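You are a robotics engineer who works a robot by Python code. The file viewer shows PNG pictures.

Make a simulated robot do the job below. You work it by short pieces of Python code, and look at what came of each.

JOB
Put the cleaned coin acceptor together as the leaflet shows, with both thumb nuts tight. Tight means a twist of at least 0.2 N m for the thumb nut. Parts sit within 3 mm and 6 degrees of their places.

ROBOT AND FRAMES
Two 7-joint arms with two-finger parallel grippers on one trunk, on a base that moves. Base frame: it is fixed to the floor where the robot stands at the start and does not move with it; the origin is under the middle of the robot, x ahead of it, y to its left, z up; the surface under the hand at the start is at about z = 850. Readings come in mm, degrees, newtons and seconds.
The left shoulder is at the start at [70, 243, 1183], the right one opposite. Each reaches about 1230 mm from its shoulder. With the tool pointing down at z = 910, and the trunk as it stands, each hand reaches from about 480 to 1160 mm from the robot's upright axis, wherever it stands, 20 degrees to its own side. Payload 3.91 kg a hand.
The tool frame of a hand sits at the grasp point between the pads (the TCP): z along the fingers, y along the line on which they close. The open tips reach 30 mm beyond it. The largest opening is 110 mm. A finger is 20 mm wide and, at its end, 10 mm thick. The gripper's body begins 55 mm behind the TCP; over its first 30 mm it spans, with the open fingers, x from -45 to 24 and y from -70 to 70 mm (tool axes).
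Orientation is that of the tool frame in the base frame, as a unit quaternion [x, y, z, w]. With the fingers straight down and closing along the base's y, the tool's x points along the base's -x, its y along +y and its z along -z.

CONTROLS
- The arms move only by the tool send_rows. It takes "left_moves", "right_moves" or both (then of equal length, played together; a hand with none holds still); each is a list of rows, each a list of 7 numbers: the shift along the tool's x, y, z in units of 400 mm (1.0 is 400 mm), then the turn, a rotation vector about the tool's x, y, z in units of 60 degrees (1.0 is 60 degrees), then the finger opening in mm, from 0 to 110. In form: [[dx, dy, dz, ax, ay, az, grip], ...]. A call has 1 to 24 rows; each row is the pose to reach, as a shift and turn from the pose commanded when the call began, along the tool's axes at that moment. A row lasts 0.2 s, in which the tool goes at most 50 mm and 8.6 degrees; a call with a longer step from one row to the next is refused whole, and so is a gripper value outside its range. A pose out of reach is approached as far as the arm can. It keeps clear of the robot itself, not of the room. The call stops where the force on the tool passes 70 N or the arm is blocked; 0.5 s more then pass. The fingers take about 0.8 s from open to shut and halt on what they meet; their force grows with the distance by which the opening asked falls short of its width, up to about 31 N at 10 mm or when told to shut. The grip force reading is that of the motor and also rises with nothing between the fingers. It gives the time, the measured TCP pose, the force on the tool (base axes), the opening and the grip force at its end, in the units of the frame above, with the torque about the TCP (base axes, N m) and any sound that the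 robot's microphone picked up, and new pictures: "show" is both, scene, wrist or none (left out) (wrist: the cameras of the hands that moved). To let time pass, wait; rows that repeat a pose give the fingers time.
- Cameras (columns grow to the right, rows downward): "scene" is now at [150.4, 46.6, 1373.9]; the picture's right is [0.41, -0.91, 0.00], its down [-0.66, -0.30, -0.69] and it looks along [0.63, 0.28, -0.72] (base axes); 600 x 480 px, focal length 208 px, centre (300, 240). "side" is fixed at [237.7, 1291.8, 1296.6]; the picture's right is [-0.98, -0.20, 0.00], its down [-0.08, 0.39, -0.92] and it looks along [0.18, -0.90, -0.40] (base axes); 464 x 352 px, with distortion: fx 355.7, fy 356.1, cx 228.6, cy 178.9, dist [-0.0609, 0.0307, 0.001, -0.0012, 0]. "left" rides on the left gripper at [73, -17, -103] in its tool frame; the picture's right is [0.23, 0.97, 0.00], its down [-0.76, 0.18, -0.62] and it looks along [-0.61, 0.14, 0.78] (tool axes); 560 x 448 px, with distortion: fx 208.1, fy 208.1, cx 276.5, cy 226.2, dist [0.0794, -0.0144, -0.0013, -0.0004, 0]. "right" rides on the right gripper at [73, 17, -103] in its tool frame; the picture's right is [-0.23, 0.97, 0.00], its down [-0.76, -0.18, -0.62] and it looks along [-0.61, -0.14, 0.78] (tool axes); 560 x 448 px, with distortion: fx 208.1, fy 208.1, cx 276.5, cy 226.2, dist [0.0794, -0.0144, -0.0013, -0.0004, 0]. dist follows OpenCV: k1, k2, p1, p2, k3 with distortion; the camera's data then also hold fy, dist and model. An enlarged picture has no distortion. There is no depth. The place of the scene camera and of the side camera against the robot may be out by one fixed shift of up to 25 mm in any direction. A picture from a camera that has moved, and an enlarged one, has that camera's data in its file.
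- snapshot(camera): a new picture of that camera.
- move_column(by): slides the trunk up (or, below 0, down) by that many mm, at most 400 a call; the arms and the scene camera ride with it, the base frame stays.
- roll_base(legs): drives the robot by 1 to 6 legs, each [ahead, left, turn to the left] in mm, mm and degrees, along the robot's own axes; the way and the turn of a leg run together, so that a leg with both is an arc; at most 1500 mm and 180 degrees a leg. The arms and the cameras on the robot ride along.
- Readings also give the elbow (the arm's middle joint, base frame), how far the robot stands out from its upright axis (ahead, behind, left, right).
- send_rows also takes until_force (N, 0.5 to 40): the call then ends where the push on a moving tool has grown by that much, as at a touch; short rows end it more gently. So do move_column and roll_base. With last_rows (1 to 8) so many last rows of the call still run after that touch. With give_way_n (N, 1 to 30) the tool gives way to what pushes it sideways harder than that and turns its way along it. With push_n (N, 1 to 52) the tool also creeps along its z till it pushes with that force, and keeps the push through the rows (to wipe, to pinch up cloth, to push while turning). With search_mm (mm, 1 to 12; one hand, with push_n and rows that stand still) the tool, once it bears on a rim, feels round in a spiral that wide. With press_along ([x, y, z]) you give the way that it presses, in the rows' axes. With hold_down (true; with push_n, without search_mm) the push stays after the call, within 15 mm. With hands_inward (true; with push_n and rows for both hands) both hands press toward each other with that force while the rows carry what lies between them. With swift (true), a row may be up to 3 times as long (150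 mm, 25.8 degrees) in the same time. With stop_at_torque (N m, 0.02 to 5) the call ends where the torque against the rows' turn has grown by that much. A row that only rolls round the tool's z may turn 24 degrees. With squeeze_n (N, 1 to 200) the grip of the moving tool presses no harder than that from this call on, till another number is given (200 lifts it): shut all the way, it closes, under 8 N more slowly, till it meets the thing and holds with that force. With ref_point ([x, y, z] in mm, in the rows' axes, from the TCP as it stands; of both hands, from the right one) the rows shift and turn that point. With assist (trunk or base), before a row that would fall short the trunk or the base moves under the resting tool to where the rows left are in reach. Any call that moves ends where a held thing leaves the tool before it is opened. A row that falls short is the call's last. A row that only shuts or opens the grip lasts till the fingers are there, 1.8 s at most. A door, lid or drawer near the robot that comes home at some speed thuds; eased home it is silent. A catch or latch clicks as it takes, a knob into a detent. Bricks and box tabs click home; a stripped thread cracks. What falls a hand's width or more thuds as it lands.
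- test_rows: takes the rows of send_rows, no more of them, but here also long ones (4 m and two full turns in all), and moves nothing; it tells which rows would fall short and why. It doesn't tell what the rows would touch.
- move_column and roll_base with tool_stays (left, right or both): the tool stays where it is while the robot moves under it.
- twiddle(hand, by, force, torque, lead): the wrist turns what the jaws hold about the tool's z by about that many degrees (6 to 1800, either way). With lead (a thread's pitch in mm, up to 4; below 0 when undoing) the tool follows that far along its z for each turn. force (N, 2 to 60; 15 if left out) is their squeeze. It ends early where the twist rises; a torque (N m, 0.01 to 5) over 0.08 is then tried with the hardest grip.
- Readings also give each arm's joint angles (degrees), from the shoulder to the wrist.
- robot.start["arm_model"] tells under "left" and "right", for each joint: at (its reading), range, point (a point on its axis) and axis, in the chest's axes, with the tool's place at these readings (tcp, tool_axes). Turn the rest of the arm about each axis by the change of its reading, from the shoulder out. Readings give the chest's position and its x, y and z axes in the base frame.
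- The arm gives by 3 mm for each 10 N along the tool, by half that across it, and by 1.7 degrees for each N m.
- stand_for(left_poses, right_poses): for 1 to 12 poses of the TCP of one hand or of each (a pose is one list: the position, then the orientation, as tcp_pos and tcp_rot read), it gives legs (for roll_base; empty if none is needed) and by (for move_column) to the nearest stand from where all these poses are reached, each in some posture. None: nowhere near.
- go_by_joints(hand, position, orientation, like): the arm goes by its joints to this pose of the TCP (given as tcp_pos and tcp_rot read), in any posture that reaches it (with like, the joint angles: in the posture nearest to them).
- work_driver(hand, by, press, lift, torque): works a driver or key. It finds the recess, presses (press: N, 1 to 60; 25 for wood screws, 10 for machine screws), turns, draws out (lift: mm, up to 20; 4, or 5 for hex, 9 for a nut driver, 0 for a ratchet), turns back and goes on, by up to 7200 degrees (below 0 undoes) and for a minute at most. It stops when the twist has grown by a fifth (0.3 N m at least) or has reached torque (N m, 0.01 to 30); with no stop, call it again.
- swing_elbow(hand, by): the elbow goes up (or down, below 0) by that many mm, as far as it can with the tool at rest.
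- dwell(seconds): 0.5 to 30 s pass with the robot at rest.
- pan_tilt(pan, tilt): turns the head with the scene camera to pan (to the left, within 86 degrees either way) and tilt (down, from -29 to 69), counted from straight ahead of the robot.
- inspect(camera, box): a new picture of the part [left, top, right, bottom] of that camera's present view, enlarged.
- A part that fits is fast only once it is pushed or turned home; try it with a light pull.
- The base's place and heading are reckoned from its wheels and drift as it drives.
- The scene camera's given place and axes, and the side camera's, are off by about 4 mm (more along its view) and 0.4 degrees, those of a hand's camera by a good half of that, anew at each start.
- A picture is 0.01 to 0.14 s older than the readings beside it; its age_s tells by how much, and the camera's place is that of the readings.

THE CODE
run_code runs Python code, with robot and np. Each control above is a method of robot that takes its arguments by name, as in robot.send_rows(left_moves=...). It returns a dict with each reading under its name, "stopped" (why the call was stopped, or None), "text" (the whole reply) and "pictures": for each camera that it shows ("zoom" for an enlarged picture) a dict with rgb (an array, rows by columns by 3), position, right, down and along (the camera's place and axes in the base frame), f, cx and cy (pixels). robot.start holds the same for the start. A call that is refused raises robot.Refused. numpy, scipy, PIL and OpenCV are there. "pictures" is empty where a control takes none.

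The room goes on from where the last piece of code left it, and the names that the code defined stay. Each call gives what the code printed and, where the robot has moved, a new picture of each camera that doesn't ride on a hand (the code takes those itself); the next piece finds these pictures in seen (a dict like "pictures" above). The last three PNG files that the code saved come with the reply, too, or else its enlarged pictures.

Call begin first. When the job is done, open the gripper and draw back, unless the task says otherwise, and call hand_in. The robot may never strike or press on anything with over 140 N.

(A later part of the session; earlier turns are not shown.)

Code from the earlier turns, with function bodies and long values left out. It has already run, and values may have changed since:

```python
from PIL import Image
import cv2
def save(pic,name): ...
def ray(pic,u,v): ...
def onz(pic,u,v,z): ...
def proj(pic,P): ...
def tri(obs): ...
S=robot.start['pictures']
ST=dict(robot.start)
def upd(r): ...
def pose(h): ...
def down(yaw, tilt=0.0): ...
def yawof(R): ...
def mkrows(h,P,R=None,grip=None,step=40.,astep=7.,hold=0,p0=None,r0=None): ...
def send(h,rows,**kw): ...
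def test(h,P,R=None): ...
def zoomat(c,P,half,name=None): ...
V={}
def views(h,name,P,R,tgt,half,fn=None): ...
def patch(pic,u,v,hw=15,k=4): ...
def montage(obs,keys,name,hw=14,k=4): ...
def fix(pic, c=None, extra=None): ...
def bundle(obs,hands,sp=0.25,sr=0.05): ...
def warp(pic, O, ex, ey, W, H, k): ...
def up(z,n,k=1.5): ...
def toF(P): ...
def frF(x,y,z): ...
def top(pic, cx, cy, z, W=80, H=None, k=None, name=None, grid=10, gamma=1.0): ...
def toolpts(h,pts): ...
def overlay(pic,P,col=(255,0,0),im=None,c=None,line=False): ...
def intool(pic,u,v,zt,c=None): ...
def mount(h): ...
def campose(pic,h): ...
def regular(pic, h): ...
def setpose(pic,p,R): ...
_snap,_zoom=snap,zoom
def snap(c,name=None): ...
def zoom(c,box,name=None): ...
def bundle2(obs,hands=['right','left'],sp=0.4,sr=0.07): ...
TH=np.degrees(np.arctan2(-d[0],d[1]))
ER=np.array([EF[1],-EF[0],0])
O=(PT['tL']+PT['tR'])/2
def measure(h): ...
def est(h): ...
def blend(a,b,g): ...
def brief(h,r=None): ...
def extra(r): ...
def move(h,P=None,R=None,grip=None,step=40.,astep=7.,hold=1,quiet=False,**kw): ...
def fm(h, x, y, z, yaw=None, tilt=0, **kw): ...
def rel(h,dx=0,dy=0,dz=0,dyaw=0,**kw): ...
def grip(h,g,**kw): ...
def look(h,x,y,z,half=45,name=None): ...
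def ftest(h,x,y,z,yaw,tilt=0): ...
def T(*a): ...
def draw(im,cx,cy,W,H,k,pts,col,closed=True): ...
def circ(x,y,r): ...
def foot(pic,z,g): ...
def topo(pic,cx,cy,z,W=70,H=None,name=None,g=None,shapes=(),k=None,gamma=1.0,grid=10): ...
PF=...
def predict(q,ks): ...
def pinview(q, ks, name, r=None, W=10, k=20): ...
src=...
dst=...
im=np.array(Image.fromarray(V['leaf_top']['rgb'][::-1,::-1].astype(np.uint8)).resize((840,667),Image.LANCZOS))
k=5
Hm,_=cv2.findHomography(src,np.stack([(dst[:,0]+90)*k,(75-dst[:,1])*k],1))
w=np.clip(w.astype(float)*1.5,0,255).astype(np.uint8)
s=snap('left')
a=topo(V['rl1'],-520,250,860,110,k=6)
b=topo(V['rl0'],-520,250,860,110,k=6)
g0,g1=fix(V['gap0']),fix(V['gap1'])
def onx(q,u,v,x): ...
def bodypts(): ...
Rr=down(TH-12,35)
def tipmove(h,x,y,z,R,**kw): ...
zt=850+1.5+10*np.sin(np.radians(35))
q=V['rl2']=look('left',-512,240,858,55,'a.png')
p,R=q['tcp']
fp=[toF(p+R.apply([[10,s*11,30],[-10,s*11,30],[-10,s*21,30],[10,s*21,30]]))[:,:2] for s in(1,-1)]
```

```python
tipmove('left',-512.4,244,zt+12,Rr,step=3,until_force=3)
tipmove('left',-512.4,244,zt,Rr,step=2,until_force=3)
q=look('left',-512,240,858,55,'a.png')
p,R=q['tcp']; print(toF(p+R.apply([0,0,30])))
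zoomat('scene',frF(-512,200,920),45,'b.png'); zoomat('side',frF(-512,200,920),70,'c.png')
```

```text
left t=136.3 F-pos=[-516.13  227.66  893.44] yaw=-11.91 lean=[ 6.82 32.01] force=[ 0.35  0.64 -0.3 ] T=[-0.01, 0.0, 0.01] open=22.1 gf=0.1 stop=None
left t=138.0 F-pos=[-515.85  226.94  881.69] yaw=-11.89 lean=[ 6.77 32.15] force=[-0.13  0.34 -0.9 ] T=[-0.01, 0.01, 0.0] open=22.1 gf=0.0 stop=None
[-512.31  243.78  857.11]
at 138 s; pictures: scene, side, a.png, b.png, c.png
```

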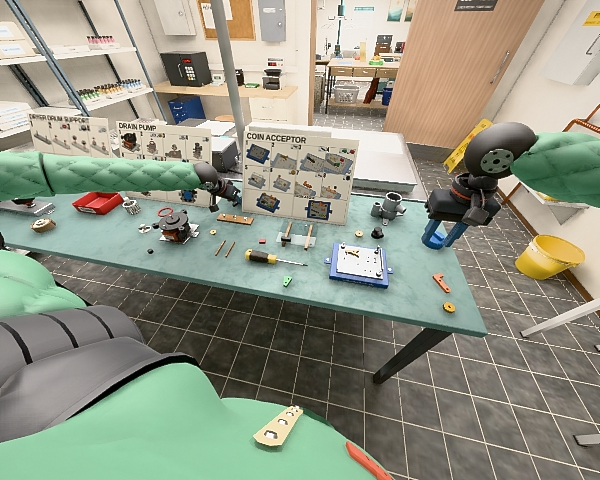

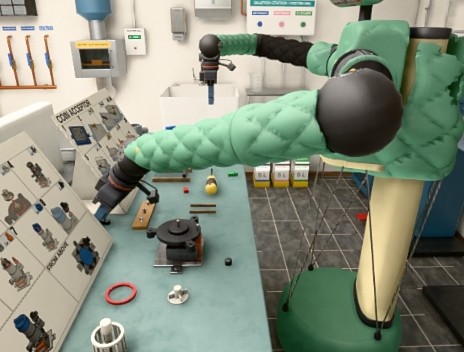

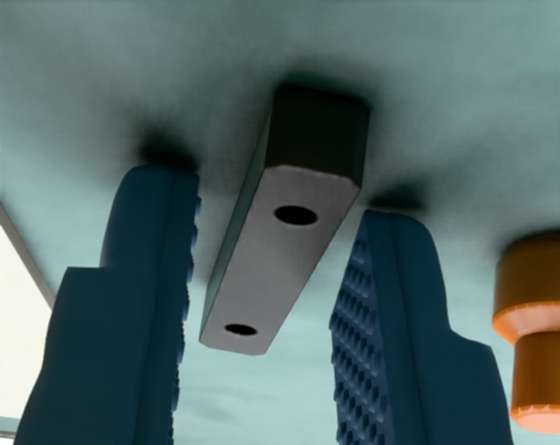

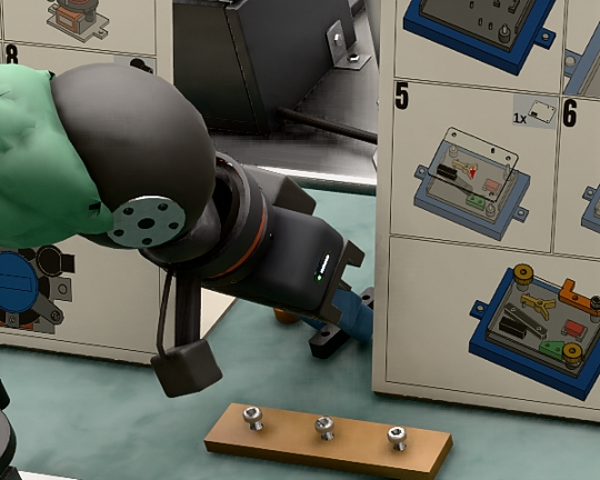

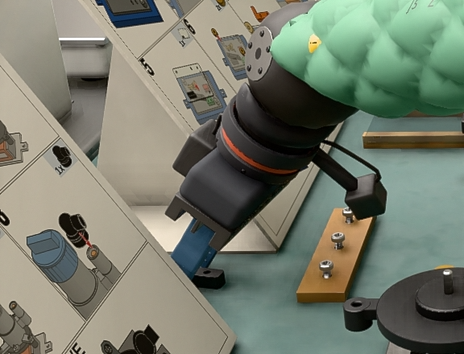

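```python
grip('left',0,squeeze_n=200)
rel('left',-1,-5,12,step=4)
q=look('left',-513,235,870,55,'a.png')
upd(robot.dwell(seconds=3)); brief('left')
q=look('left',-513,235,870,55,'b.png')
```

```text
left t=139.0 F-pos=[-515.85  226.94  881.69] yaw=-11.89 lean=[ 6.77 32.15] force=[ 0.33 -0.79  0.5 ] T=[0.03, 0.03, 0.06] open=10.7 gf=30.7 stop=None
left t=140.2 F-pos=[-516.89  222.25  893.35] yaw=-11.83 lean=[ 6.76 32.13] force=[0.25 0.66 0.2 ] T=[0.0, -0.04, -0.01] open=10.7 gf=31.2 stop=None
left t=143.2 F-pos=[-516.89  222.25  893.35] yaw=-11.83 lean=[ 6.76 32.13] force=[ 0.21 -0.87 -0.7 ] T=[0.0, 0.03, -0.02] open=10.7 gf=31.3 stop=None
at 143 s; pictures: scene, side, a.png, b.png
```

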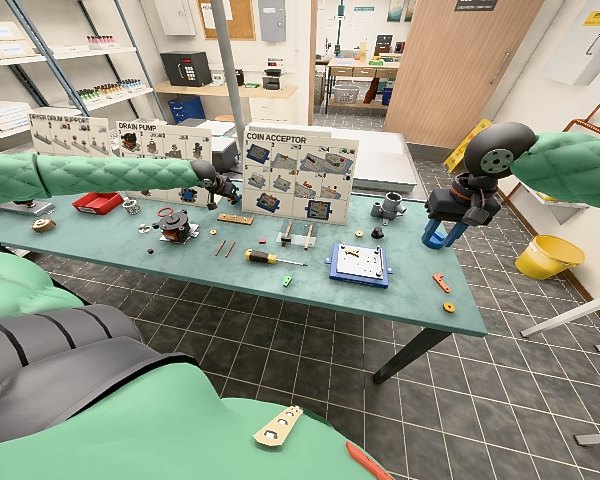

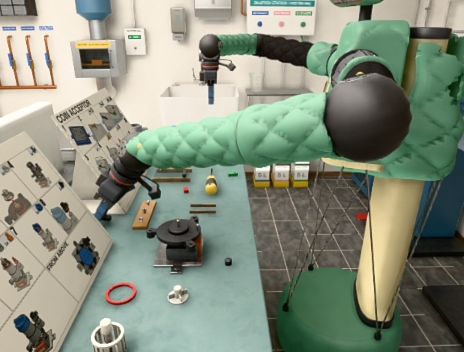

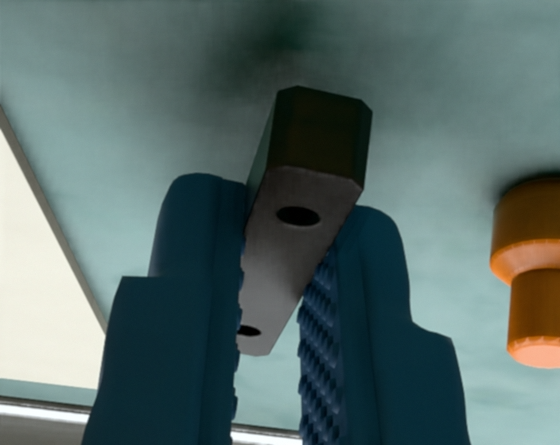

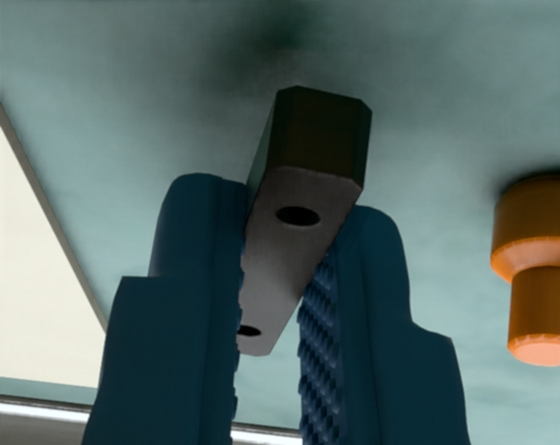

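```python
tipmove('left',-518,215,zt+45,Rr,step=10,quiet=True)
tipmove('left',-520,140,zt+50,Rr,step=20)
p,R=est('left')
test('left',frF(-385,50,zt+50)-Rr.apply([0,0,30]),Rr)
test('left',frF(-385,50,zt)-Rr.apply([0,0,30]),Rr)
print(ST['left_joint angles'])
```

```text
left t=146.3 F-pos=[-523.79  123.03  931.45] yaw=-12.09 lean=[ 6.92 32.09] force=[-0.7   0.06 -0.9 ] T=[0.01, 0.01, -0.01] open=10.7 gf=31.2 stop=None
every row is in reach
every row is in reach
[-42.7, 77.6, 38.6, 127.5, 61.0, -61.6, 34.2]
at 146 s; pictures: scene, side
```

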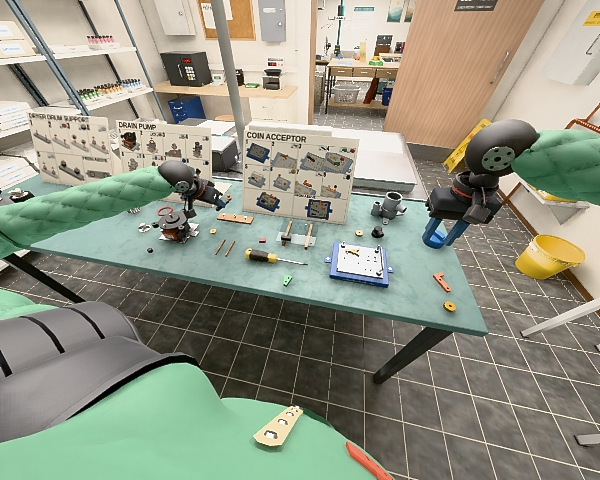

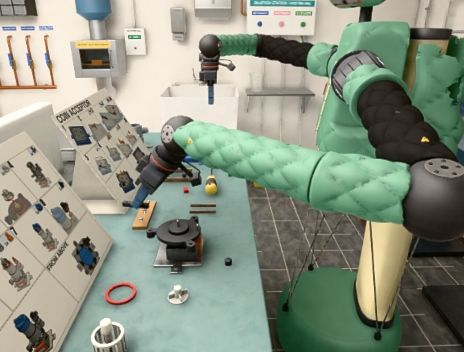

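```python
tipmove('left',-387,50,zt+50,Rr,step=20)
tipmove('left',-387,50,zt+10,Rr,step=8,until_force=4)
tipmove('left',-387,50,zt-3,Rr,step=1.5,hold=0,until_force=3)
p,R=est('left'); print(toF(p+R.apply([0,0,30])),zt)
q=look('left',-387,45,858,55,'a.png')
```

```text
left t=148.6 F-pos=[-389.98   32.66  931.92] yaw=-12.10 lean=[ 6.93 32.08] force=[ 0.43 -0.81  0.1 ] T=[-0.01, -0.01, 0.0] open=10.7 gf=31.1 stop=None
left t=150.5 F-pos=[-390.69   33.54  891.61] yaw=-12.08 lean=[ 6.92 32.09] force=[-1.19  0.17  0.  ] T=[0.03, -0.04, 0.02] open=10.7 gf=30.9 stop=None
left t=152.8 F-pos=[-391.08   33.69  880.74] yaw=-11.64 lean=[ 6.7  32.44] force=[0.98 0.7  0.5 ] T=[0.0, -0.02, -0.02] open=10.7 gf=30.8 stop=stopped in row 9 (left hand): the force on the tool changed by as much as was asked; the commanded pose now lies on the row's line, as far along as the tool got
  !! ["stopped in row 9 (left hand): the force on the tool changed by as much as was asked; the commanded pose now lies on the row's line, as far along as the tool got"]
[-387.57   50.68  856.26] 857.2357643635105
at 153 s; pictures: scene, side, a.png
```

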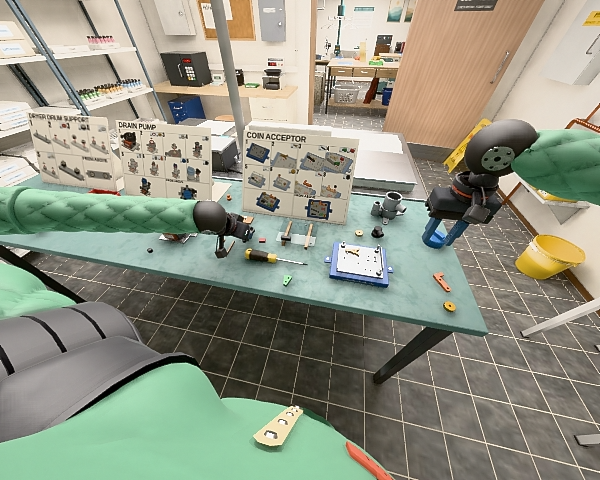

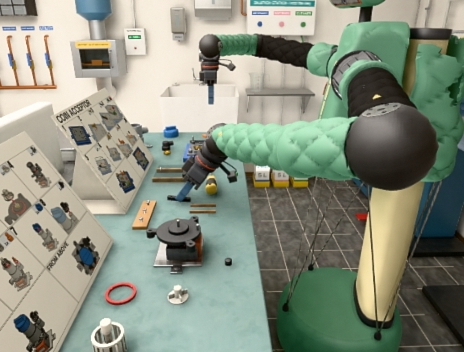

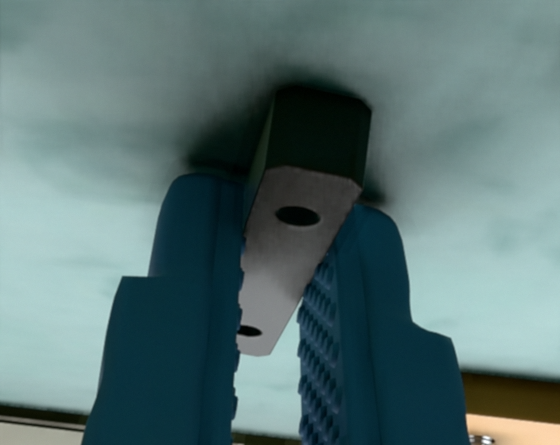

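```python
grip('left',24)
rel('left',0,0,40,step=8,quiet=True)
fm('left',-400,20,1030,-5,5,quiet=True)
fm('left',-720,-40,1050,0)
fm('right',-200,20,1000,-12,grip=22,quiet=True)
fm('right',-386.5,52,960,-12,quiet=True)
fm('right',-386.5,52,905,-12,step=15)
q=V['rl3']=look('right',-386.5,52,858,70,'a.png')
topo(q,-386,52,860,90,name='b.png',g=22)
```

```text
left t=153.8 F-pos=[-391.08   33.69  880.74] yaw=-11.64 lean=[ 6.7  32.44] force=[ 0.99 -0.63  0.4 ] T=[-0.01, -0.03, 0.0] open=23.6 gf=0.0 stop=None
left t=159.1 F-pos=[-719.74  -39.38 1050.01] yaw=0.05 lean=[ 0.   -0.09] force=[-0.04 -0.2   0.2 ] T=[-0.02, 0.0, 0.03] open=23.6 gf=0.1 stop=None
right t=165.0 F-pos=[-386.41   52.14  904.42] yaw=-11.97 lean=[0.05 0.04] force=[0.46 0.2  0.4 ] T=[-0.03, -0.05, 0.01] open=22.0 gf=0.1 stop=None
at 165 s; pictures: scene, side, a.png, b.png
```

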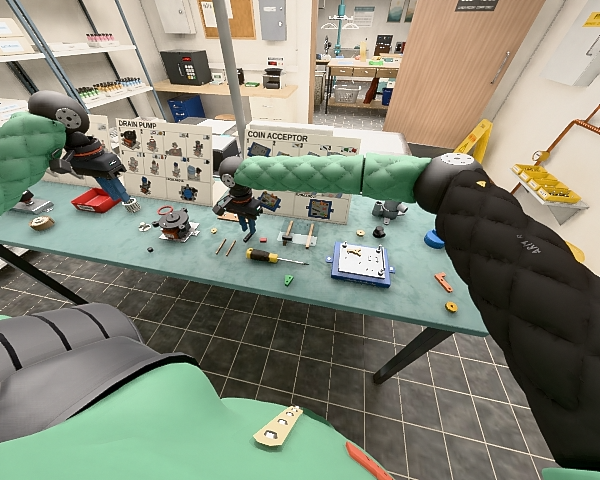

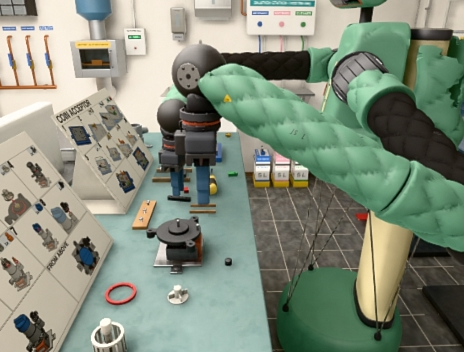

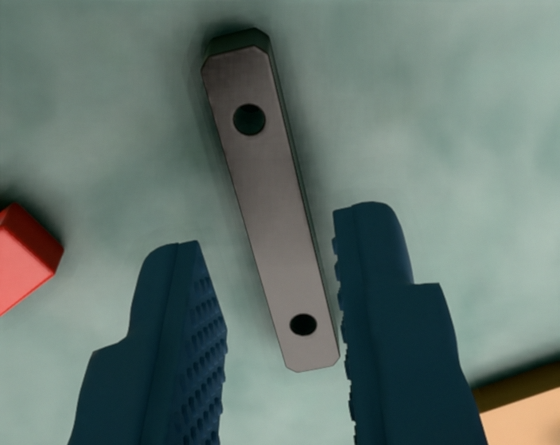

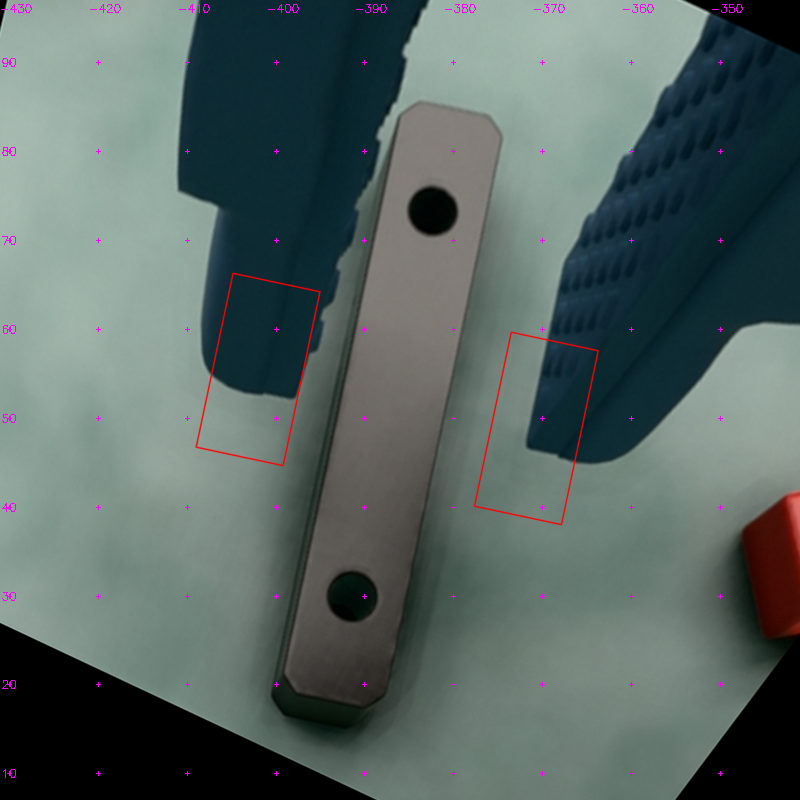

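```python
fm('right',-386.85,51.65,893,-11.9,step=8,quiet=True)
fm('right',-386.85,51.65,882,-11.9,step=3,until_force=4)
grip('right',0,squeeze_n=200)
fm('right',-386.85,51.65,900,-11.9,step=6)
q=V['rl4']=look('right',-386.5,52,877,70,'a.png')
fm('right',-386.85,40,960,-11.9,step=20,quiet=True)
fm('right',-26,-12,960,74.05,step=25)
fm('right',-26,-12,925,74.05,step=10)
q=V['rl5']=look('right',-26,-12,890,90,'b.png')
pinview(q,['W1','W2','C','S1','R1','R2'],'c.png')
```

```text
right t=167.0 F-pos=[-386.56   51.63  881.87] yaw=-11.90 lean=[-0.13 -0.06] force=[-0.89 -0.31  0.  ] T=[0.05, 0.0, -0.01] open=22.0 gf=0.1 stop=None
right t=168.0 F-pos=[-386.56   51.63  881.87] yaw=-11.90 lean=[-0.13 -0.06] force=[-0.14 -0.17 -0.2 ] T=[0.02, 0.03, -0.03] open=10.7 gf=30.9 stop=None
right t=169.1 F-pos=[-386.99   51.94  900.  ] yaw=-11.91 lean=[-0.1  -0.08] force=[-0.19 -0.37 -1.7 ] T=[-0.01, -0.02, -0.02] open=10.7 gf=30.9 stop=None
right t=174.2 F-pos=[-28.27 -11.53 958.74] yaw=74.15 lean=[0.07 0.25] force=[-0.2   0.04  0.1 ] T=[-0.03, 0.01, 0.02] open=10.7 gf=30.1 stop=None
right t=175.3 F-pos=[-25.38 -12.54 925.52] yaw=74.07 lean=[0.02 0.1 ] force=[0.07 0.29 0.7 ] T=[0.02, 0.0, 0.02] open=10.7 gf=30.6 stop=None
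at 175 s; pictures: scene, side, a.png, b.png, c.png
```

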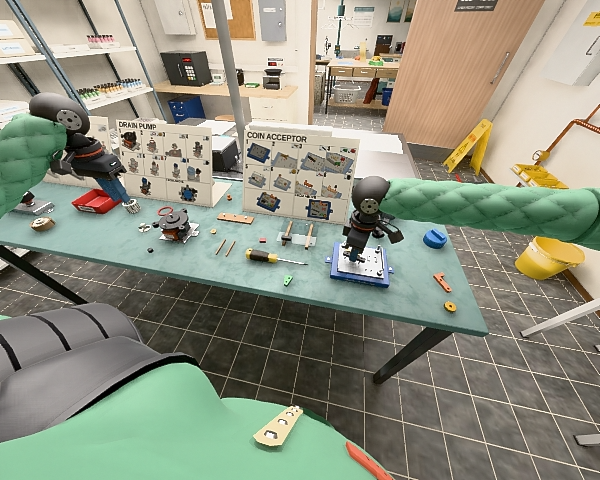

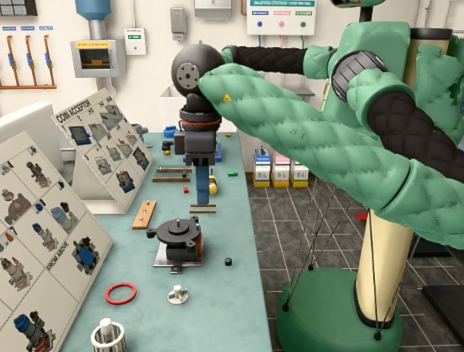

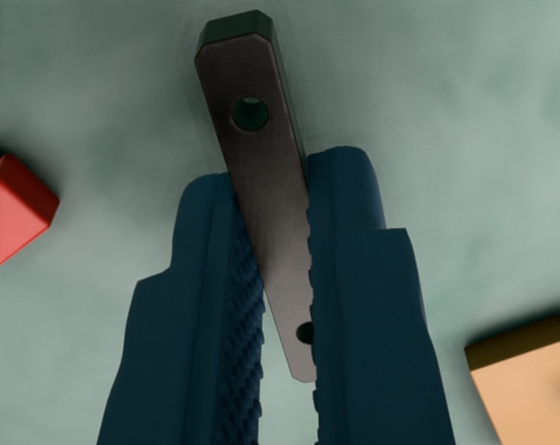

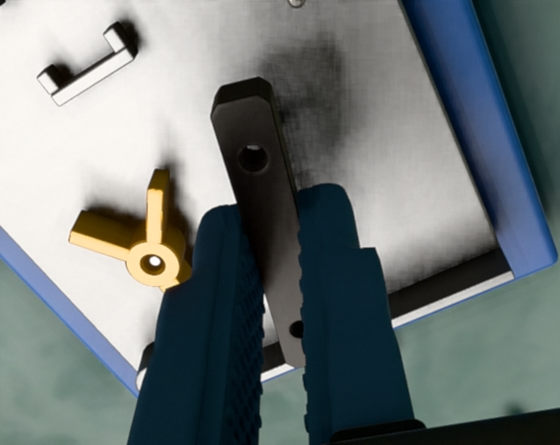

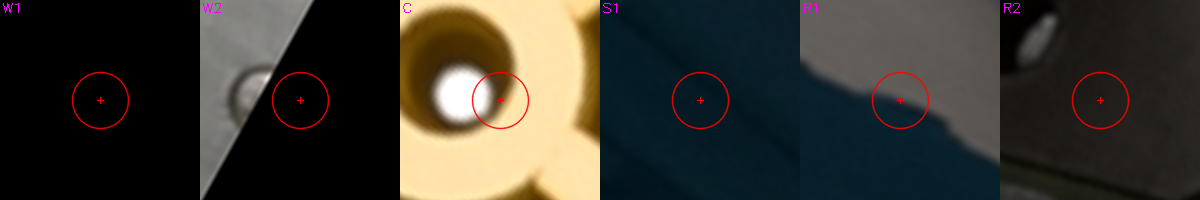

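```python
rel('right',-1.5,0.5,-2,hold=3)
q1=look('right',15,-25,886,60)
q=look('right',-20,0,890,70,'a.png')
pinview(q1,['W1','W2'],'t1.png'); pinview(q,['C'],'t2.png')
Image.fromarray(np.hstack([np.array(Image.open('t1.png')),np.array(Image.open('t2.png'))])).save('b.png')
p,R=q['tcp']; ztop=p[2]-22
topo(look('right',-22,-12,ztop,80),-24,-12,ztop,80,50,name='c.png',gamma=0.6,k=12,shapes=[circ(*PF['R1'][:2],2.75),circ(*PF['R2'][:2],2.75)])
```

```text
right t=176.2 F-pos=[-25.11 -13.86 923.25] yaw=74.14 lean=[0.07 0.26] force=[-0.03  0.31  0.  ] T=[0.01, -0.05, 0.02] open=10.7 gf=31.3 stop=None
at 176 s; pictures: scene, side, t2.png, b.png, c.png
```

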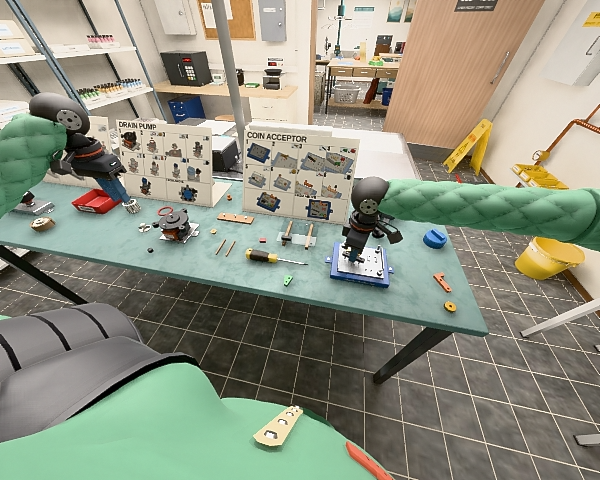

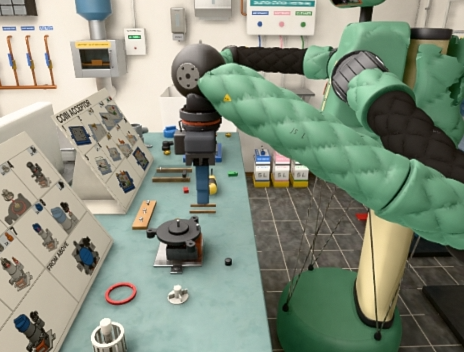

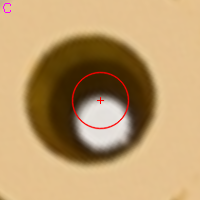

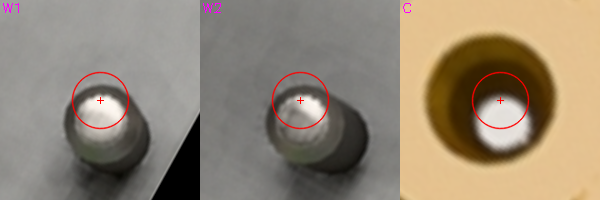

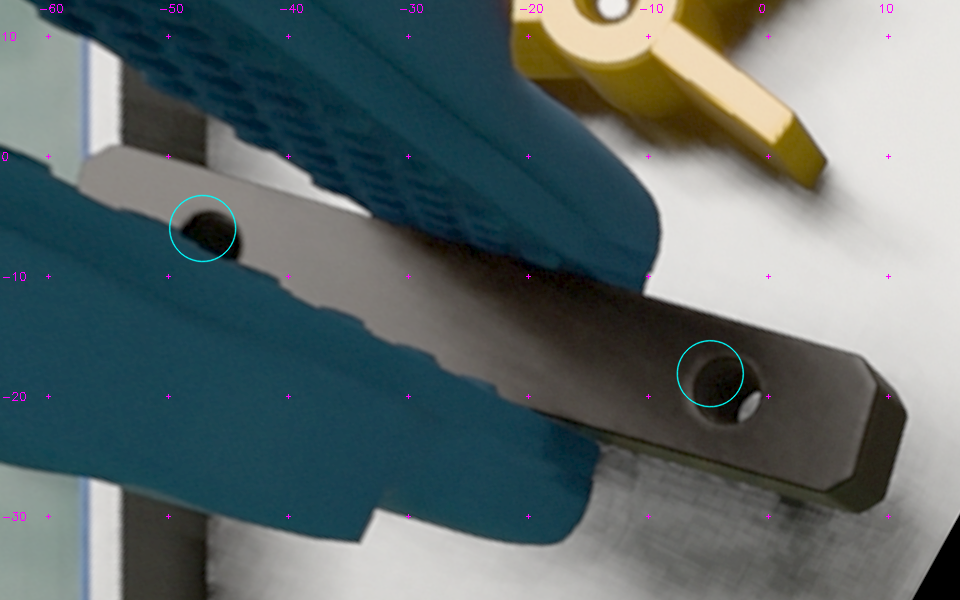

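```python
def sink(h,dz,f=4,step=1):
    r=rel(h,0,0,-dz,step=step,hold=0,until_force=f,quiet=True)
    upd(robot.dwell(seconds=0.5)); brief(h); return r
_extra=extra
def extra(r): return [l.split(';')[0] for l in _extra(r)]
rel('right',-0.7,0.3,-3,hold=2)
sink('right',14)
q=look('right',-20,-10,888,80,'a.png')
```

```text
right t=176.9 F-pos=[-25.93 -12.89 920.66] yaw=74.13 lean=[0.08 0.26] force=[ 0.41  0.01 -0.3 ] T=[0.0, 0.02, -0.02] open=10.7 gf=31.3 stop=None
  !! ['stopped in row 10 (right hand): the force on the tool changed by as much as was asked']
right t=179.9 F-pos=[-27.04 -12.   914.11] yaw=74.09 lean=[-0.17  0.35] force=[-0.48  0.62 -0.3 ] T=[0.03, 0.01, 0.02] open=10.7 gf=31.3 stop=None
at 180 s; pictures: scene, side, a.png
```

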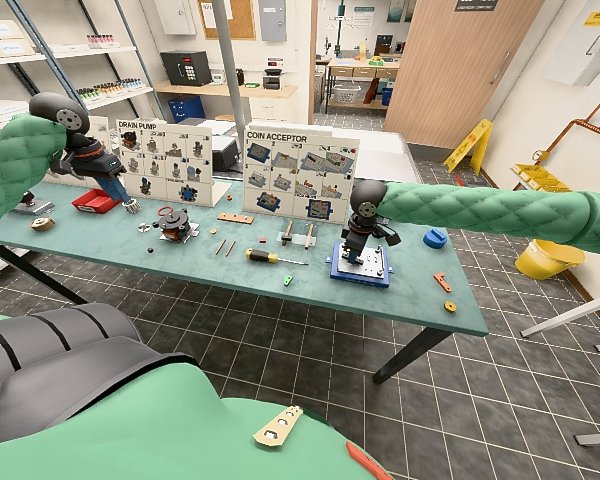

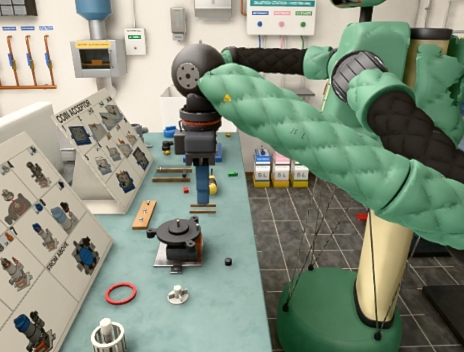

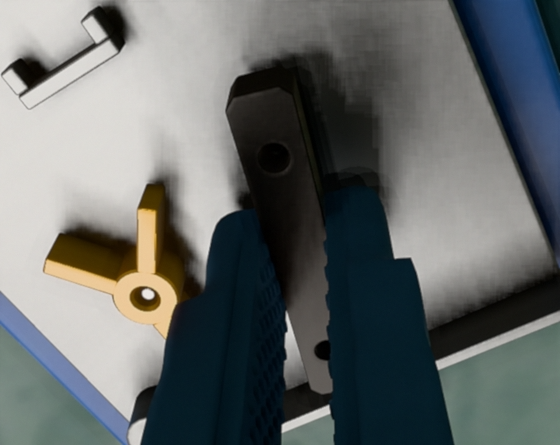

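```python
def hcat(names,out):
    ims=[np.array(Image.open(n).convert('RGB')) for n in names]; H=max(i.shape[0] for i in ims)
    Image.fromarray(np.hstack([np.pad(i,((0,H-i.shape[0]),(0,0),(0,0))) for i in ims])).save(out)
def railcheck():
    q1=look('right',15,-25,886,60); q=look('right',-20,0,890,70)
    pinview(q1,['W1','W2'],'t1.png'); pinview(q,['C'],'t2.png'); hcat(['t1.png','t2.png'],'b.png')
    p,R=q['tcp']; ztop=p[2]-22
    topo(look('right',-22,-12,ztop,80),-24,-12,ztop,80,50,name='c.png',gamma=0.6,k=12,shapes=[circ(*PF['R1'][:2],2.75),circ(*PF['R2'][:2],2.75)])
railcheck()
```

```text
at 180 s; pictures: t2.png, b.png, c.png
```

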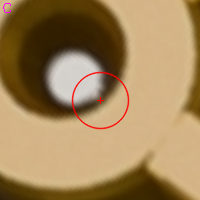

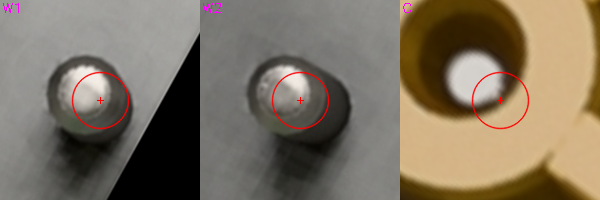

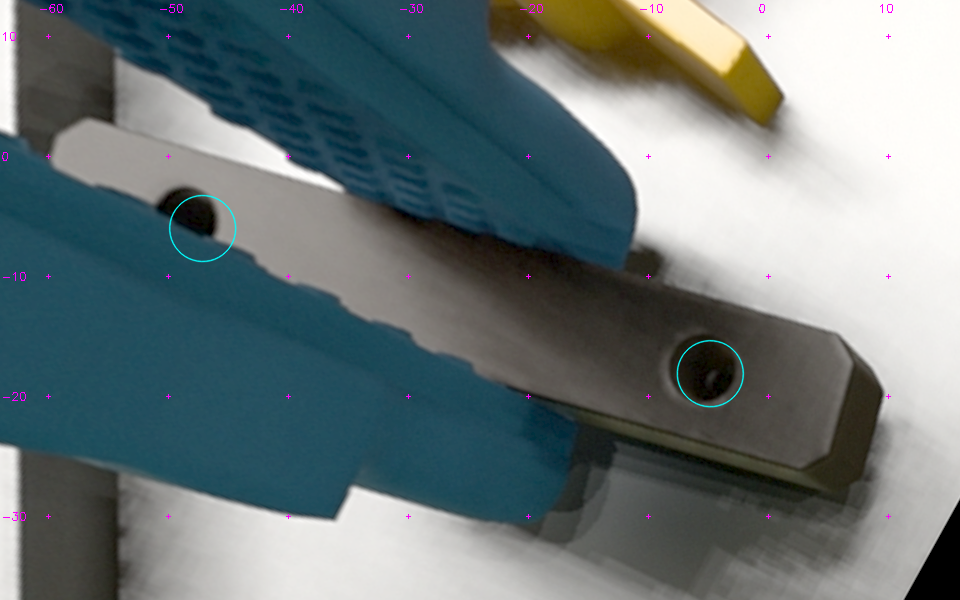

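```python
def ttop(pic,zt,cx=0,cy=0,W=80,H=50,k=10,gamma=1.0):
    # view along the tool's z of the plane z=zt: tool x to the right, tool y up... (seen from behind the tool: y down)
    p,R=pic['tcp']; ex=R.apply([1,0,0]); ey=R.apply([0,1,0])
    im=warp(pic,p+R.apply([cx-W/2,cy-H/2,zt]),ex,ey,W,H,k)
    im=(255*(im/255.)**gamma).astype(np.uint8).copy()
    for x in np.arange(np.ceil((cx-W/2)/10)*10,cx+W/2,10):
        u=int(round((x-cx+W/2)*k)); cv2.putText(im,f'{x:.0f}',(u-10,12),0,0.38,(255,0,255),1)
        for y in np.arange(np.ceil((cy-H/2)/10)*10,cy+H/2,10):
            v=int(round((y-cy+H/2)*k)); cv2.drawMarker(im,(u,v),(255,0,255),cv2.MARKER_CROSS,5,1)
            if u<10*k: cv2.putText(im,f'{y:.0f}',(1,v+4),0,0.38,(255,0,255),1)
    return im
p,R=est('right'); q=look('right',-22,-12,p[2]-22,80)
Image.fromarray(np.vstack([ttop(V['rl4'],22,W=90,H=30,gamma=.6),ttop(V['rl5'],22,W=90,H=30,gamma=.6),ttop(q,22,W=90,H=30,gamma=.6)])).save('a.png')
print(ST['right_tcp_pos'],campose(_snap('right'),'right')[0])
sink('right',7,f=7,step=0.7)
```

```text
[575.6, 53.1, 914.1] [575.9   53.99 914.18]
right t=182.7 F-pos=[-26.74 -11.82 907.79] yaw=74.09 lean=[-0.02  0.16] force=[-0.06  1.55  4.  ] T=[-0.09, -0.04, 0.03] open=10.7 gf=31.4 stop=None
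at 183 s; pictures: scene, side, a.png
```

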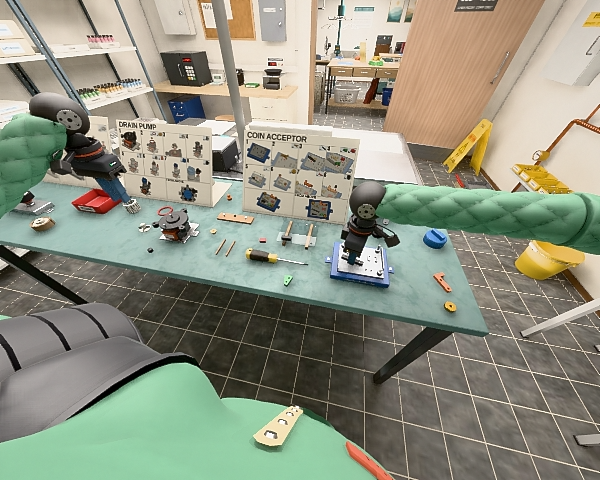

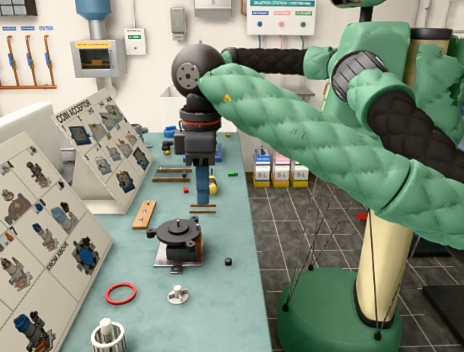

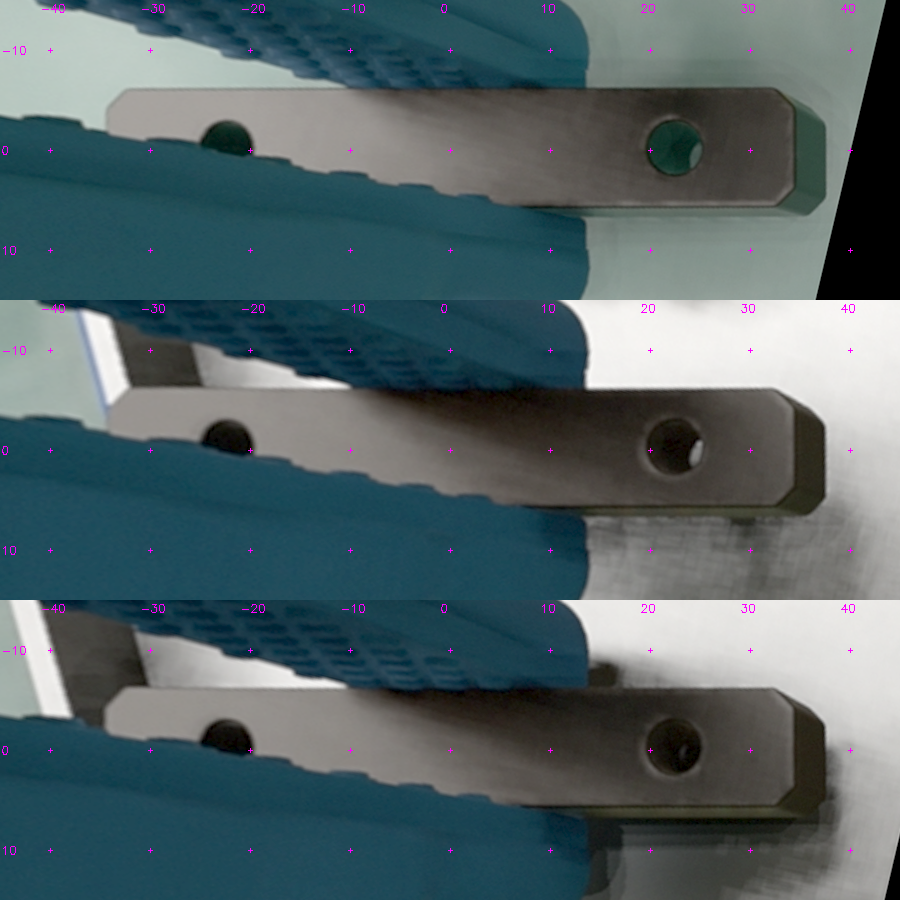

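```python
rel('right',0,0,0.8,quiet=True)
grip('right',17)
rel('right',0,0,20,step=4,quiet=True)
fm('right',-15,0,965,40,grip=60,quiet=True)
q=look('right',-15,0,886,85,'a.png')
topo(q,-10,0,887.7,130,110,name='b.png',shapes=[circ(-20,22,6.7),[(-20,22),(-46,22)],circ(*PF['R1'][:2],2.75),circ(*PF['R2'][:2],2.75)])
```

```text
right t=184.5 F-pos=[-26.56 -11.72 908.68] yaw=74.09 lean=[0.07 0.04] force=[-0.4  0.5  0.8] T=[0.0, -0.03, 0.01] open=17.0 gf=0.0 stop=None
at 187 s; pictures: scene, side, a.png, b.png
```

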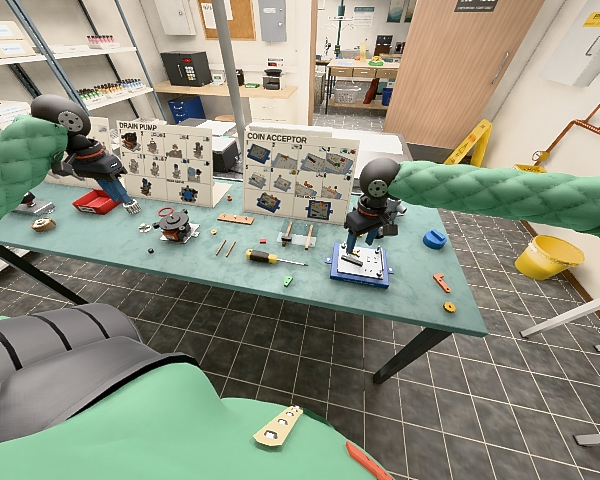

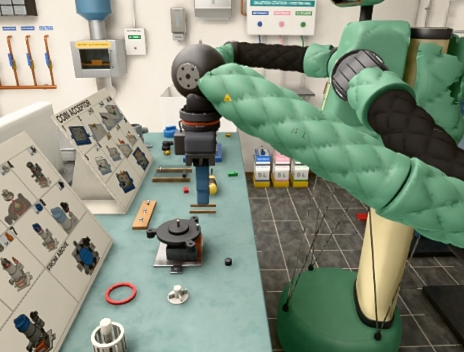

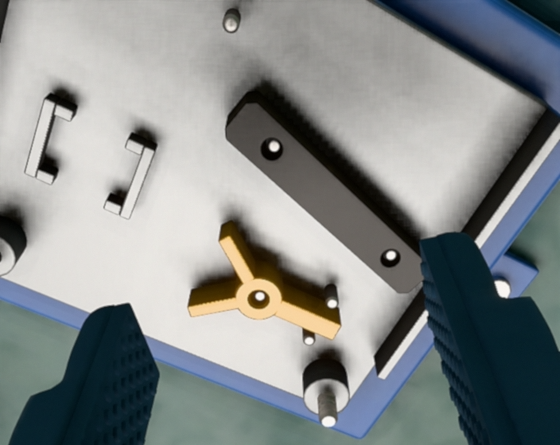

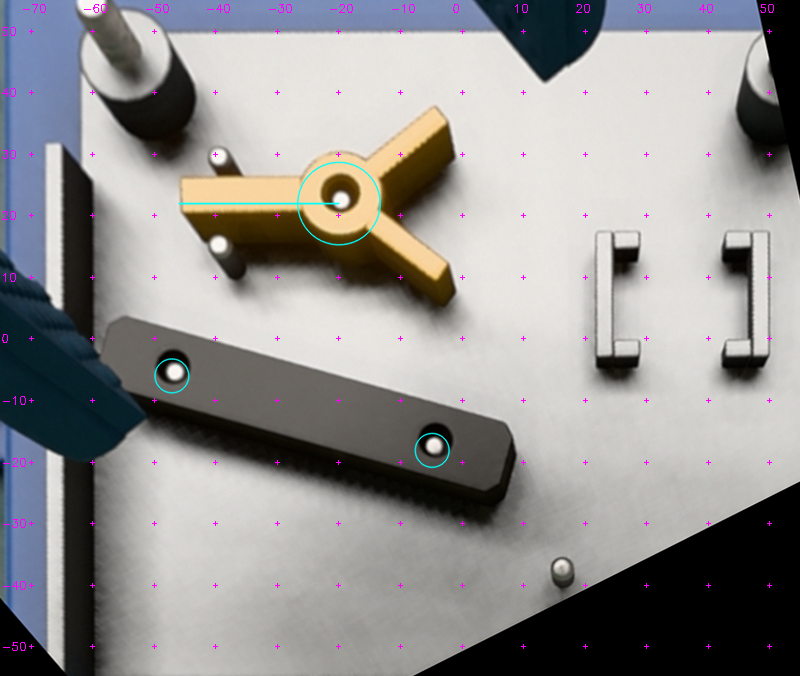

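```python
fm('right',-200,-90,980,70,grip=36,quiet=True)
ftest('right',-206,-100,950,161.8); ftest('right',-206,-100,882,161.8)
fm('right',-206,-100,950,161.8)
fm('right',-206,-100,905,161.8,step=15,hold=3)
print(ST['right_joint angles'])
q=V['wd1']=look('right',-205,-105,858,55,'a.png')
topo(q,-205,-105,860,70,name='b.png',g=36)
```

```text
every row is in reach
every row is in reach
right t=192.4 F-pos=[-206.21  -99.66  949.87] yaw=161.86 lean=[-0.13 -0.09] force=[-0.19 -0.37 -0.3 ] T=[0.02, 0.02, -0.01] open=36.3 gf=0.1 stop=None
right t=193.7 F-pos=[-205.83  -99.83  904.73] yaw=161.82 lean=[ 0.03 -0.  ] force=[0.75 0.14 0.3 ] T=[-0.03, 0.0, 0.02] open=36.3 gf=0.1 stop=None
[88.9, 6.2, -98.4, 119.7, 84.3, -83.1, -60.7]
at 194 s; pictures: scene, side, a.png, b.png
```

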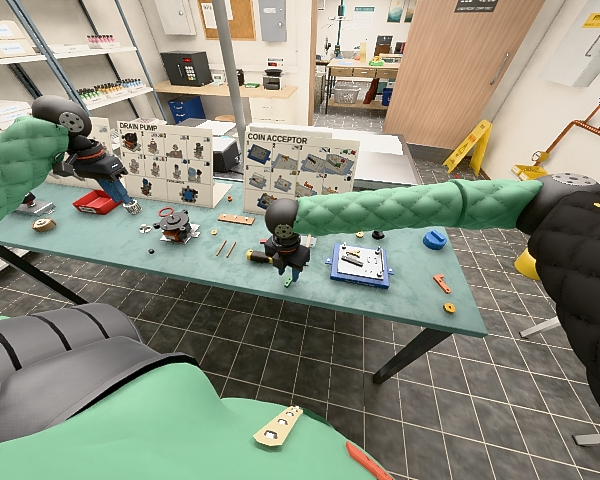

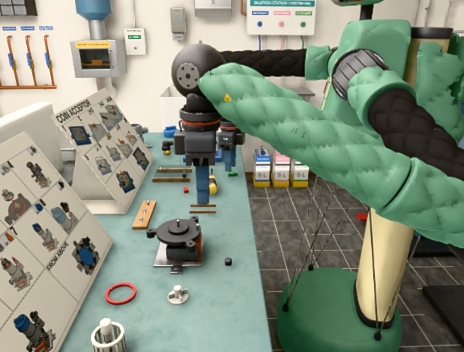

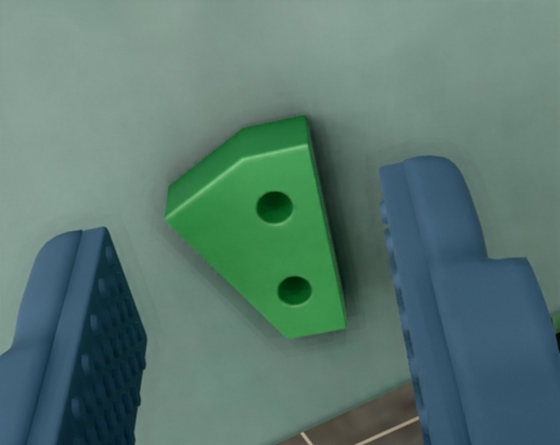

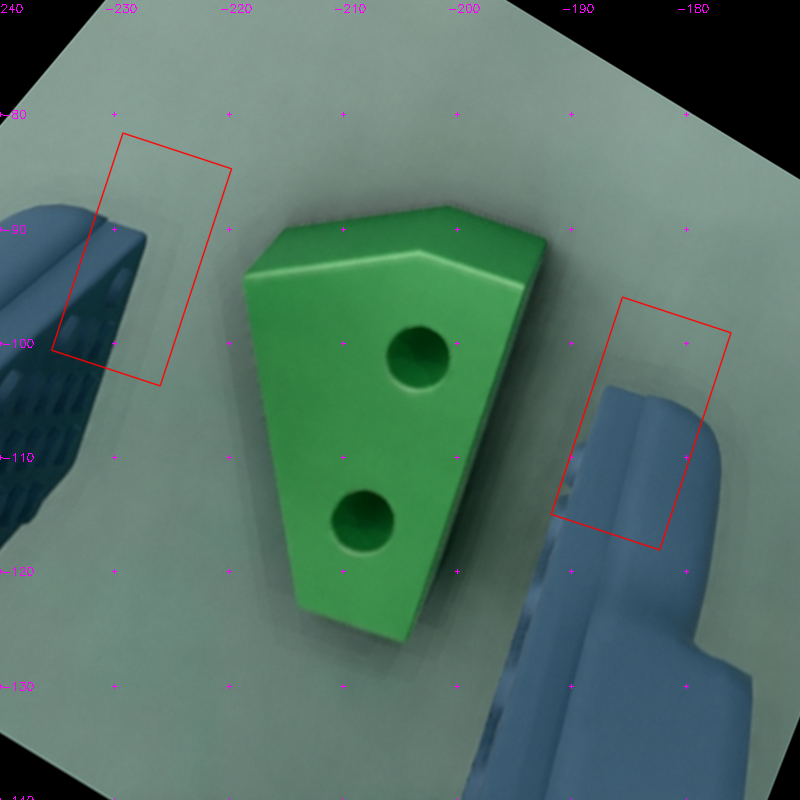

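```python
fm('right',-208.1,-99.5,893,161.6,grip=33,step=8,quiet=True)
fm('right',-208.1,-99.5,882,161.6,step=3,until_force=4)
grip('right',0)
fm('right',-208.1,-99.5,892,161.6,step=4)
p,R=est('right'); qa=look('right',-207,-103,p[2]-21,55,'a.png')
upd(robot.dwell(seconds=5)); brief('right')
qb=V['wd2']=look('right',-207,-103,p[2]-21,55)
Image.fromarray(np.vstack([ttop(qa,21,W=60,H=36,k=12),ttop(qb,21,W=60,H=36,k=12)])).save('b.png')
```

```text
right t=196.1 F-pos=[-208.16  -99.56  882.38] yaw=161.53 lean=[ 0.09 -0.05] force=[0.3  0.86 0.3 ] T=[0.0, -0.04, 0.0] open=33.4 gf=0.1 stop=None
right t=197.1 F-pos=[-208.16  -99.56  882.38] yaw=161.53 lean=[ 0.09 -0.05] force=[-0.82  0.9   0.1 ] T=[0.0, -0.01, 0.01] open=23.0 gf=30.8 stop=None
right t=198.0 F-pos=[-208.39  -99.58  892.04] yaw=161.46 lean=[0.04 0.15] force=[ 0.48 -0.62  0.  ] T=[0.02, -0.01, 0.01] open=23.0 gf=30.6 stop=None
right t=203.0 F-pos=[-208.39  -99.58  892.04] yaw=161.46 lean=[0.04 0.15] force=[ 0.03 -0.31  0.1 ] T=[0.01, 0.02, 0.02] open=23.0 gf=31.1 stop=None
at 203 s; pictures: scene, side, a.png, b.png
```

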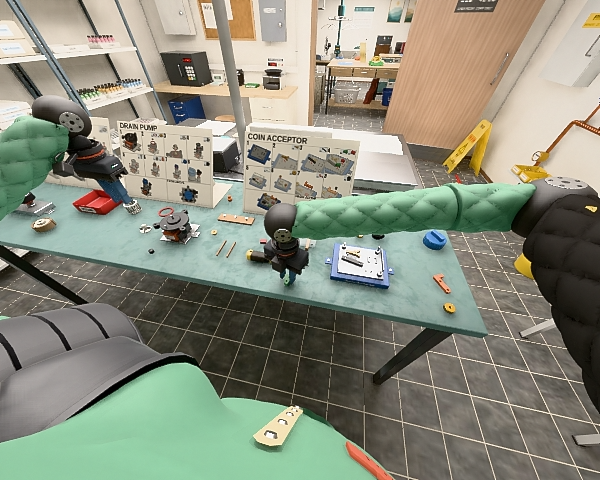

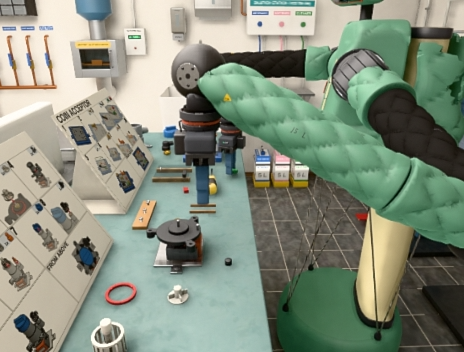

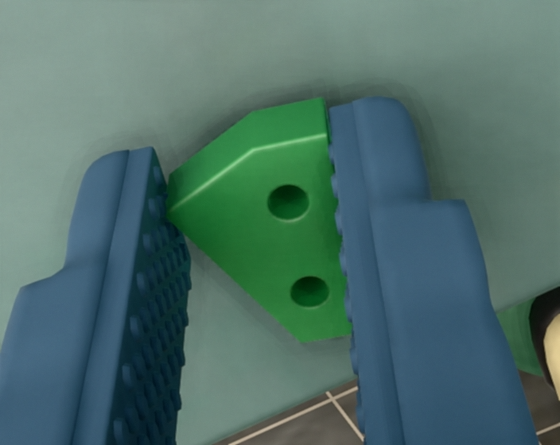

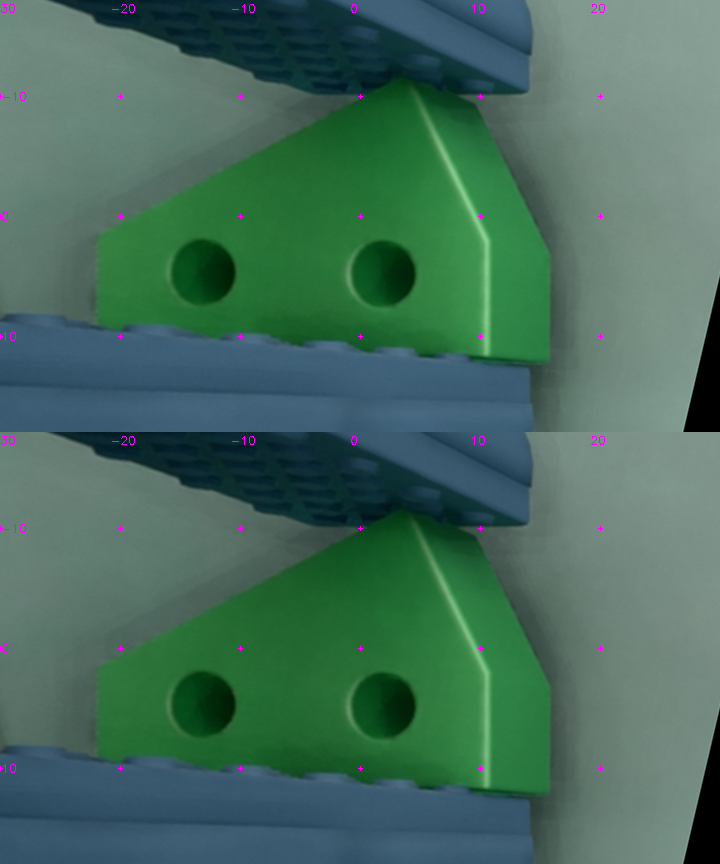

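```python
fm('right',-208,-99,955,160,step=20,quiet=True)
fm('right',29.2,-33.3,955,90,step=20,hold=2)
fm('right',29.2,-33.3,924,90,step=8,hold=3)
q=look('right',20,-25,890,80,'a.png')
pinview(q,['B','R2','C','W1','W2'],'b.png')
p,R=q['tcp']; ztop=p[2]-21
topo(q,24,-35,ztop,60,40,name='c.png',k=14,shapes=[circ(*PF['W1'][:2],2.75),circ(*PF['W2'][:2],2.75)])
```

```text
right t=207.4 F-pos=[ 28.4  -32.97 954.84] yaw=90.11 lean=[0.12 0.13] force=[0.24 0.15 0.4 ] T=[0.0, -0.03, -0.01] open=23.0 gf=30.9 stop=None
right t=208.9 F-pos=[ 29.48 -33.18 924.03] yaw=90.11 lean=[-0.08  0.05] force=[0.21 0.47 0.4 ] T=[-0.01, -0.01, -0.01] open=23.0 gf=31.5 stop=None
at 209 s; pictures: scene, side, a.png, b.png, c.png
```

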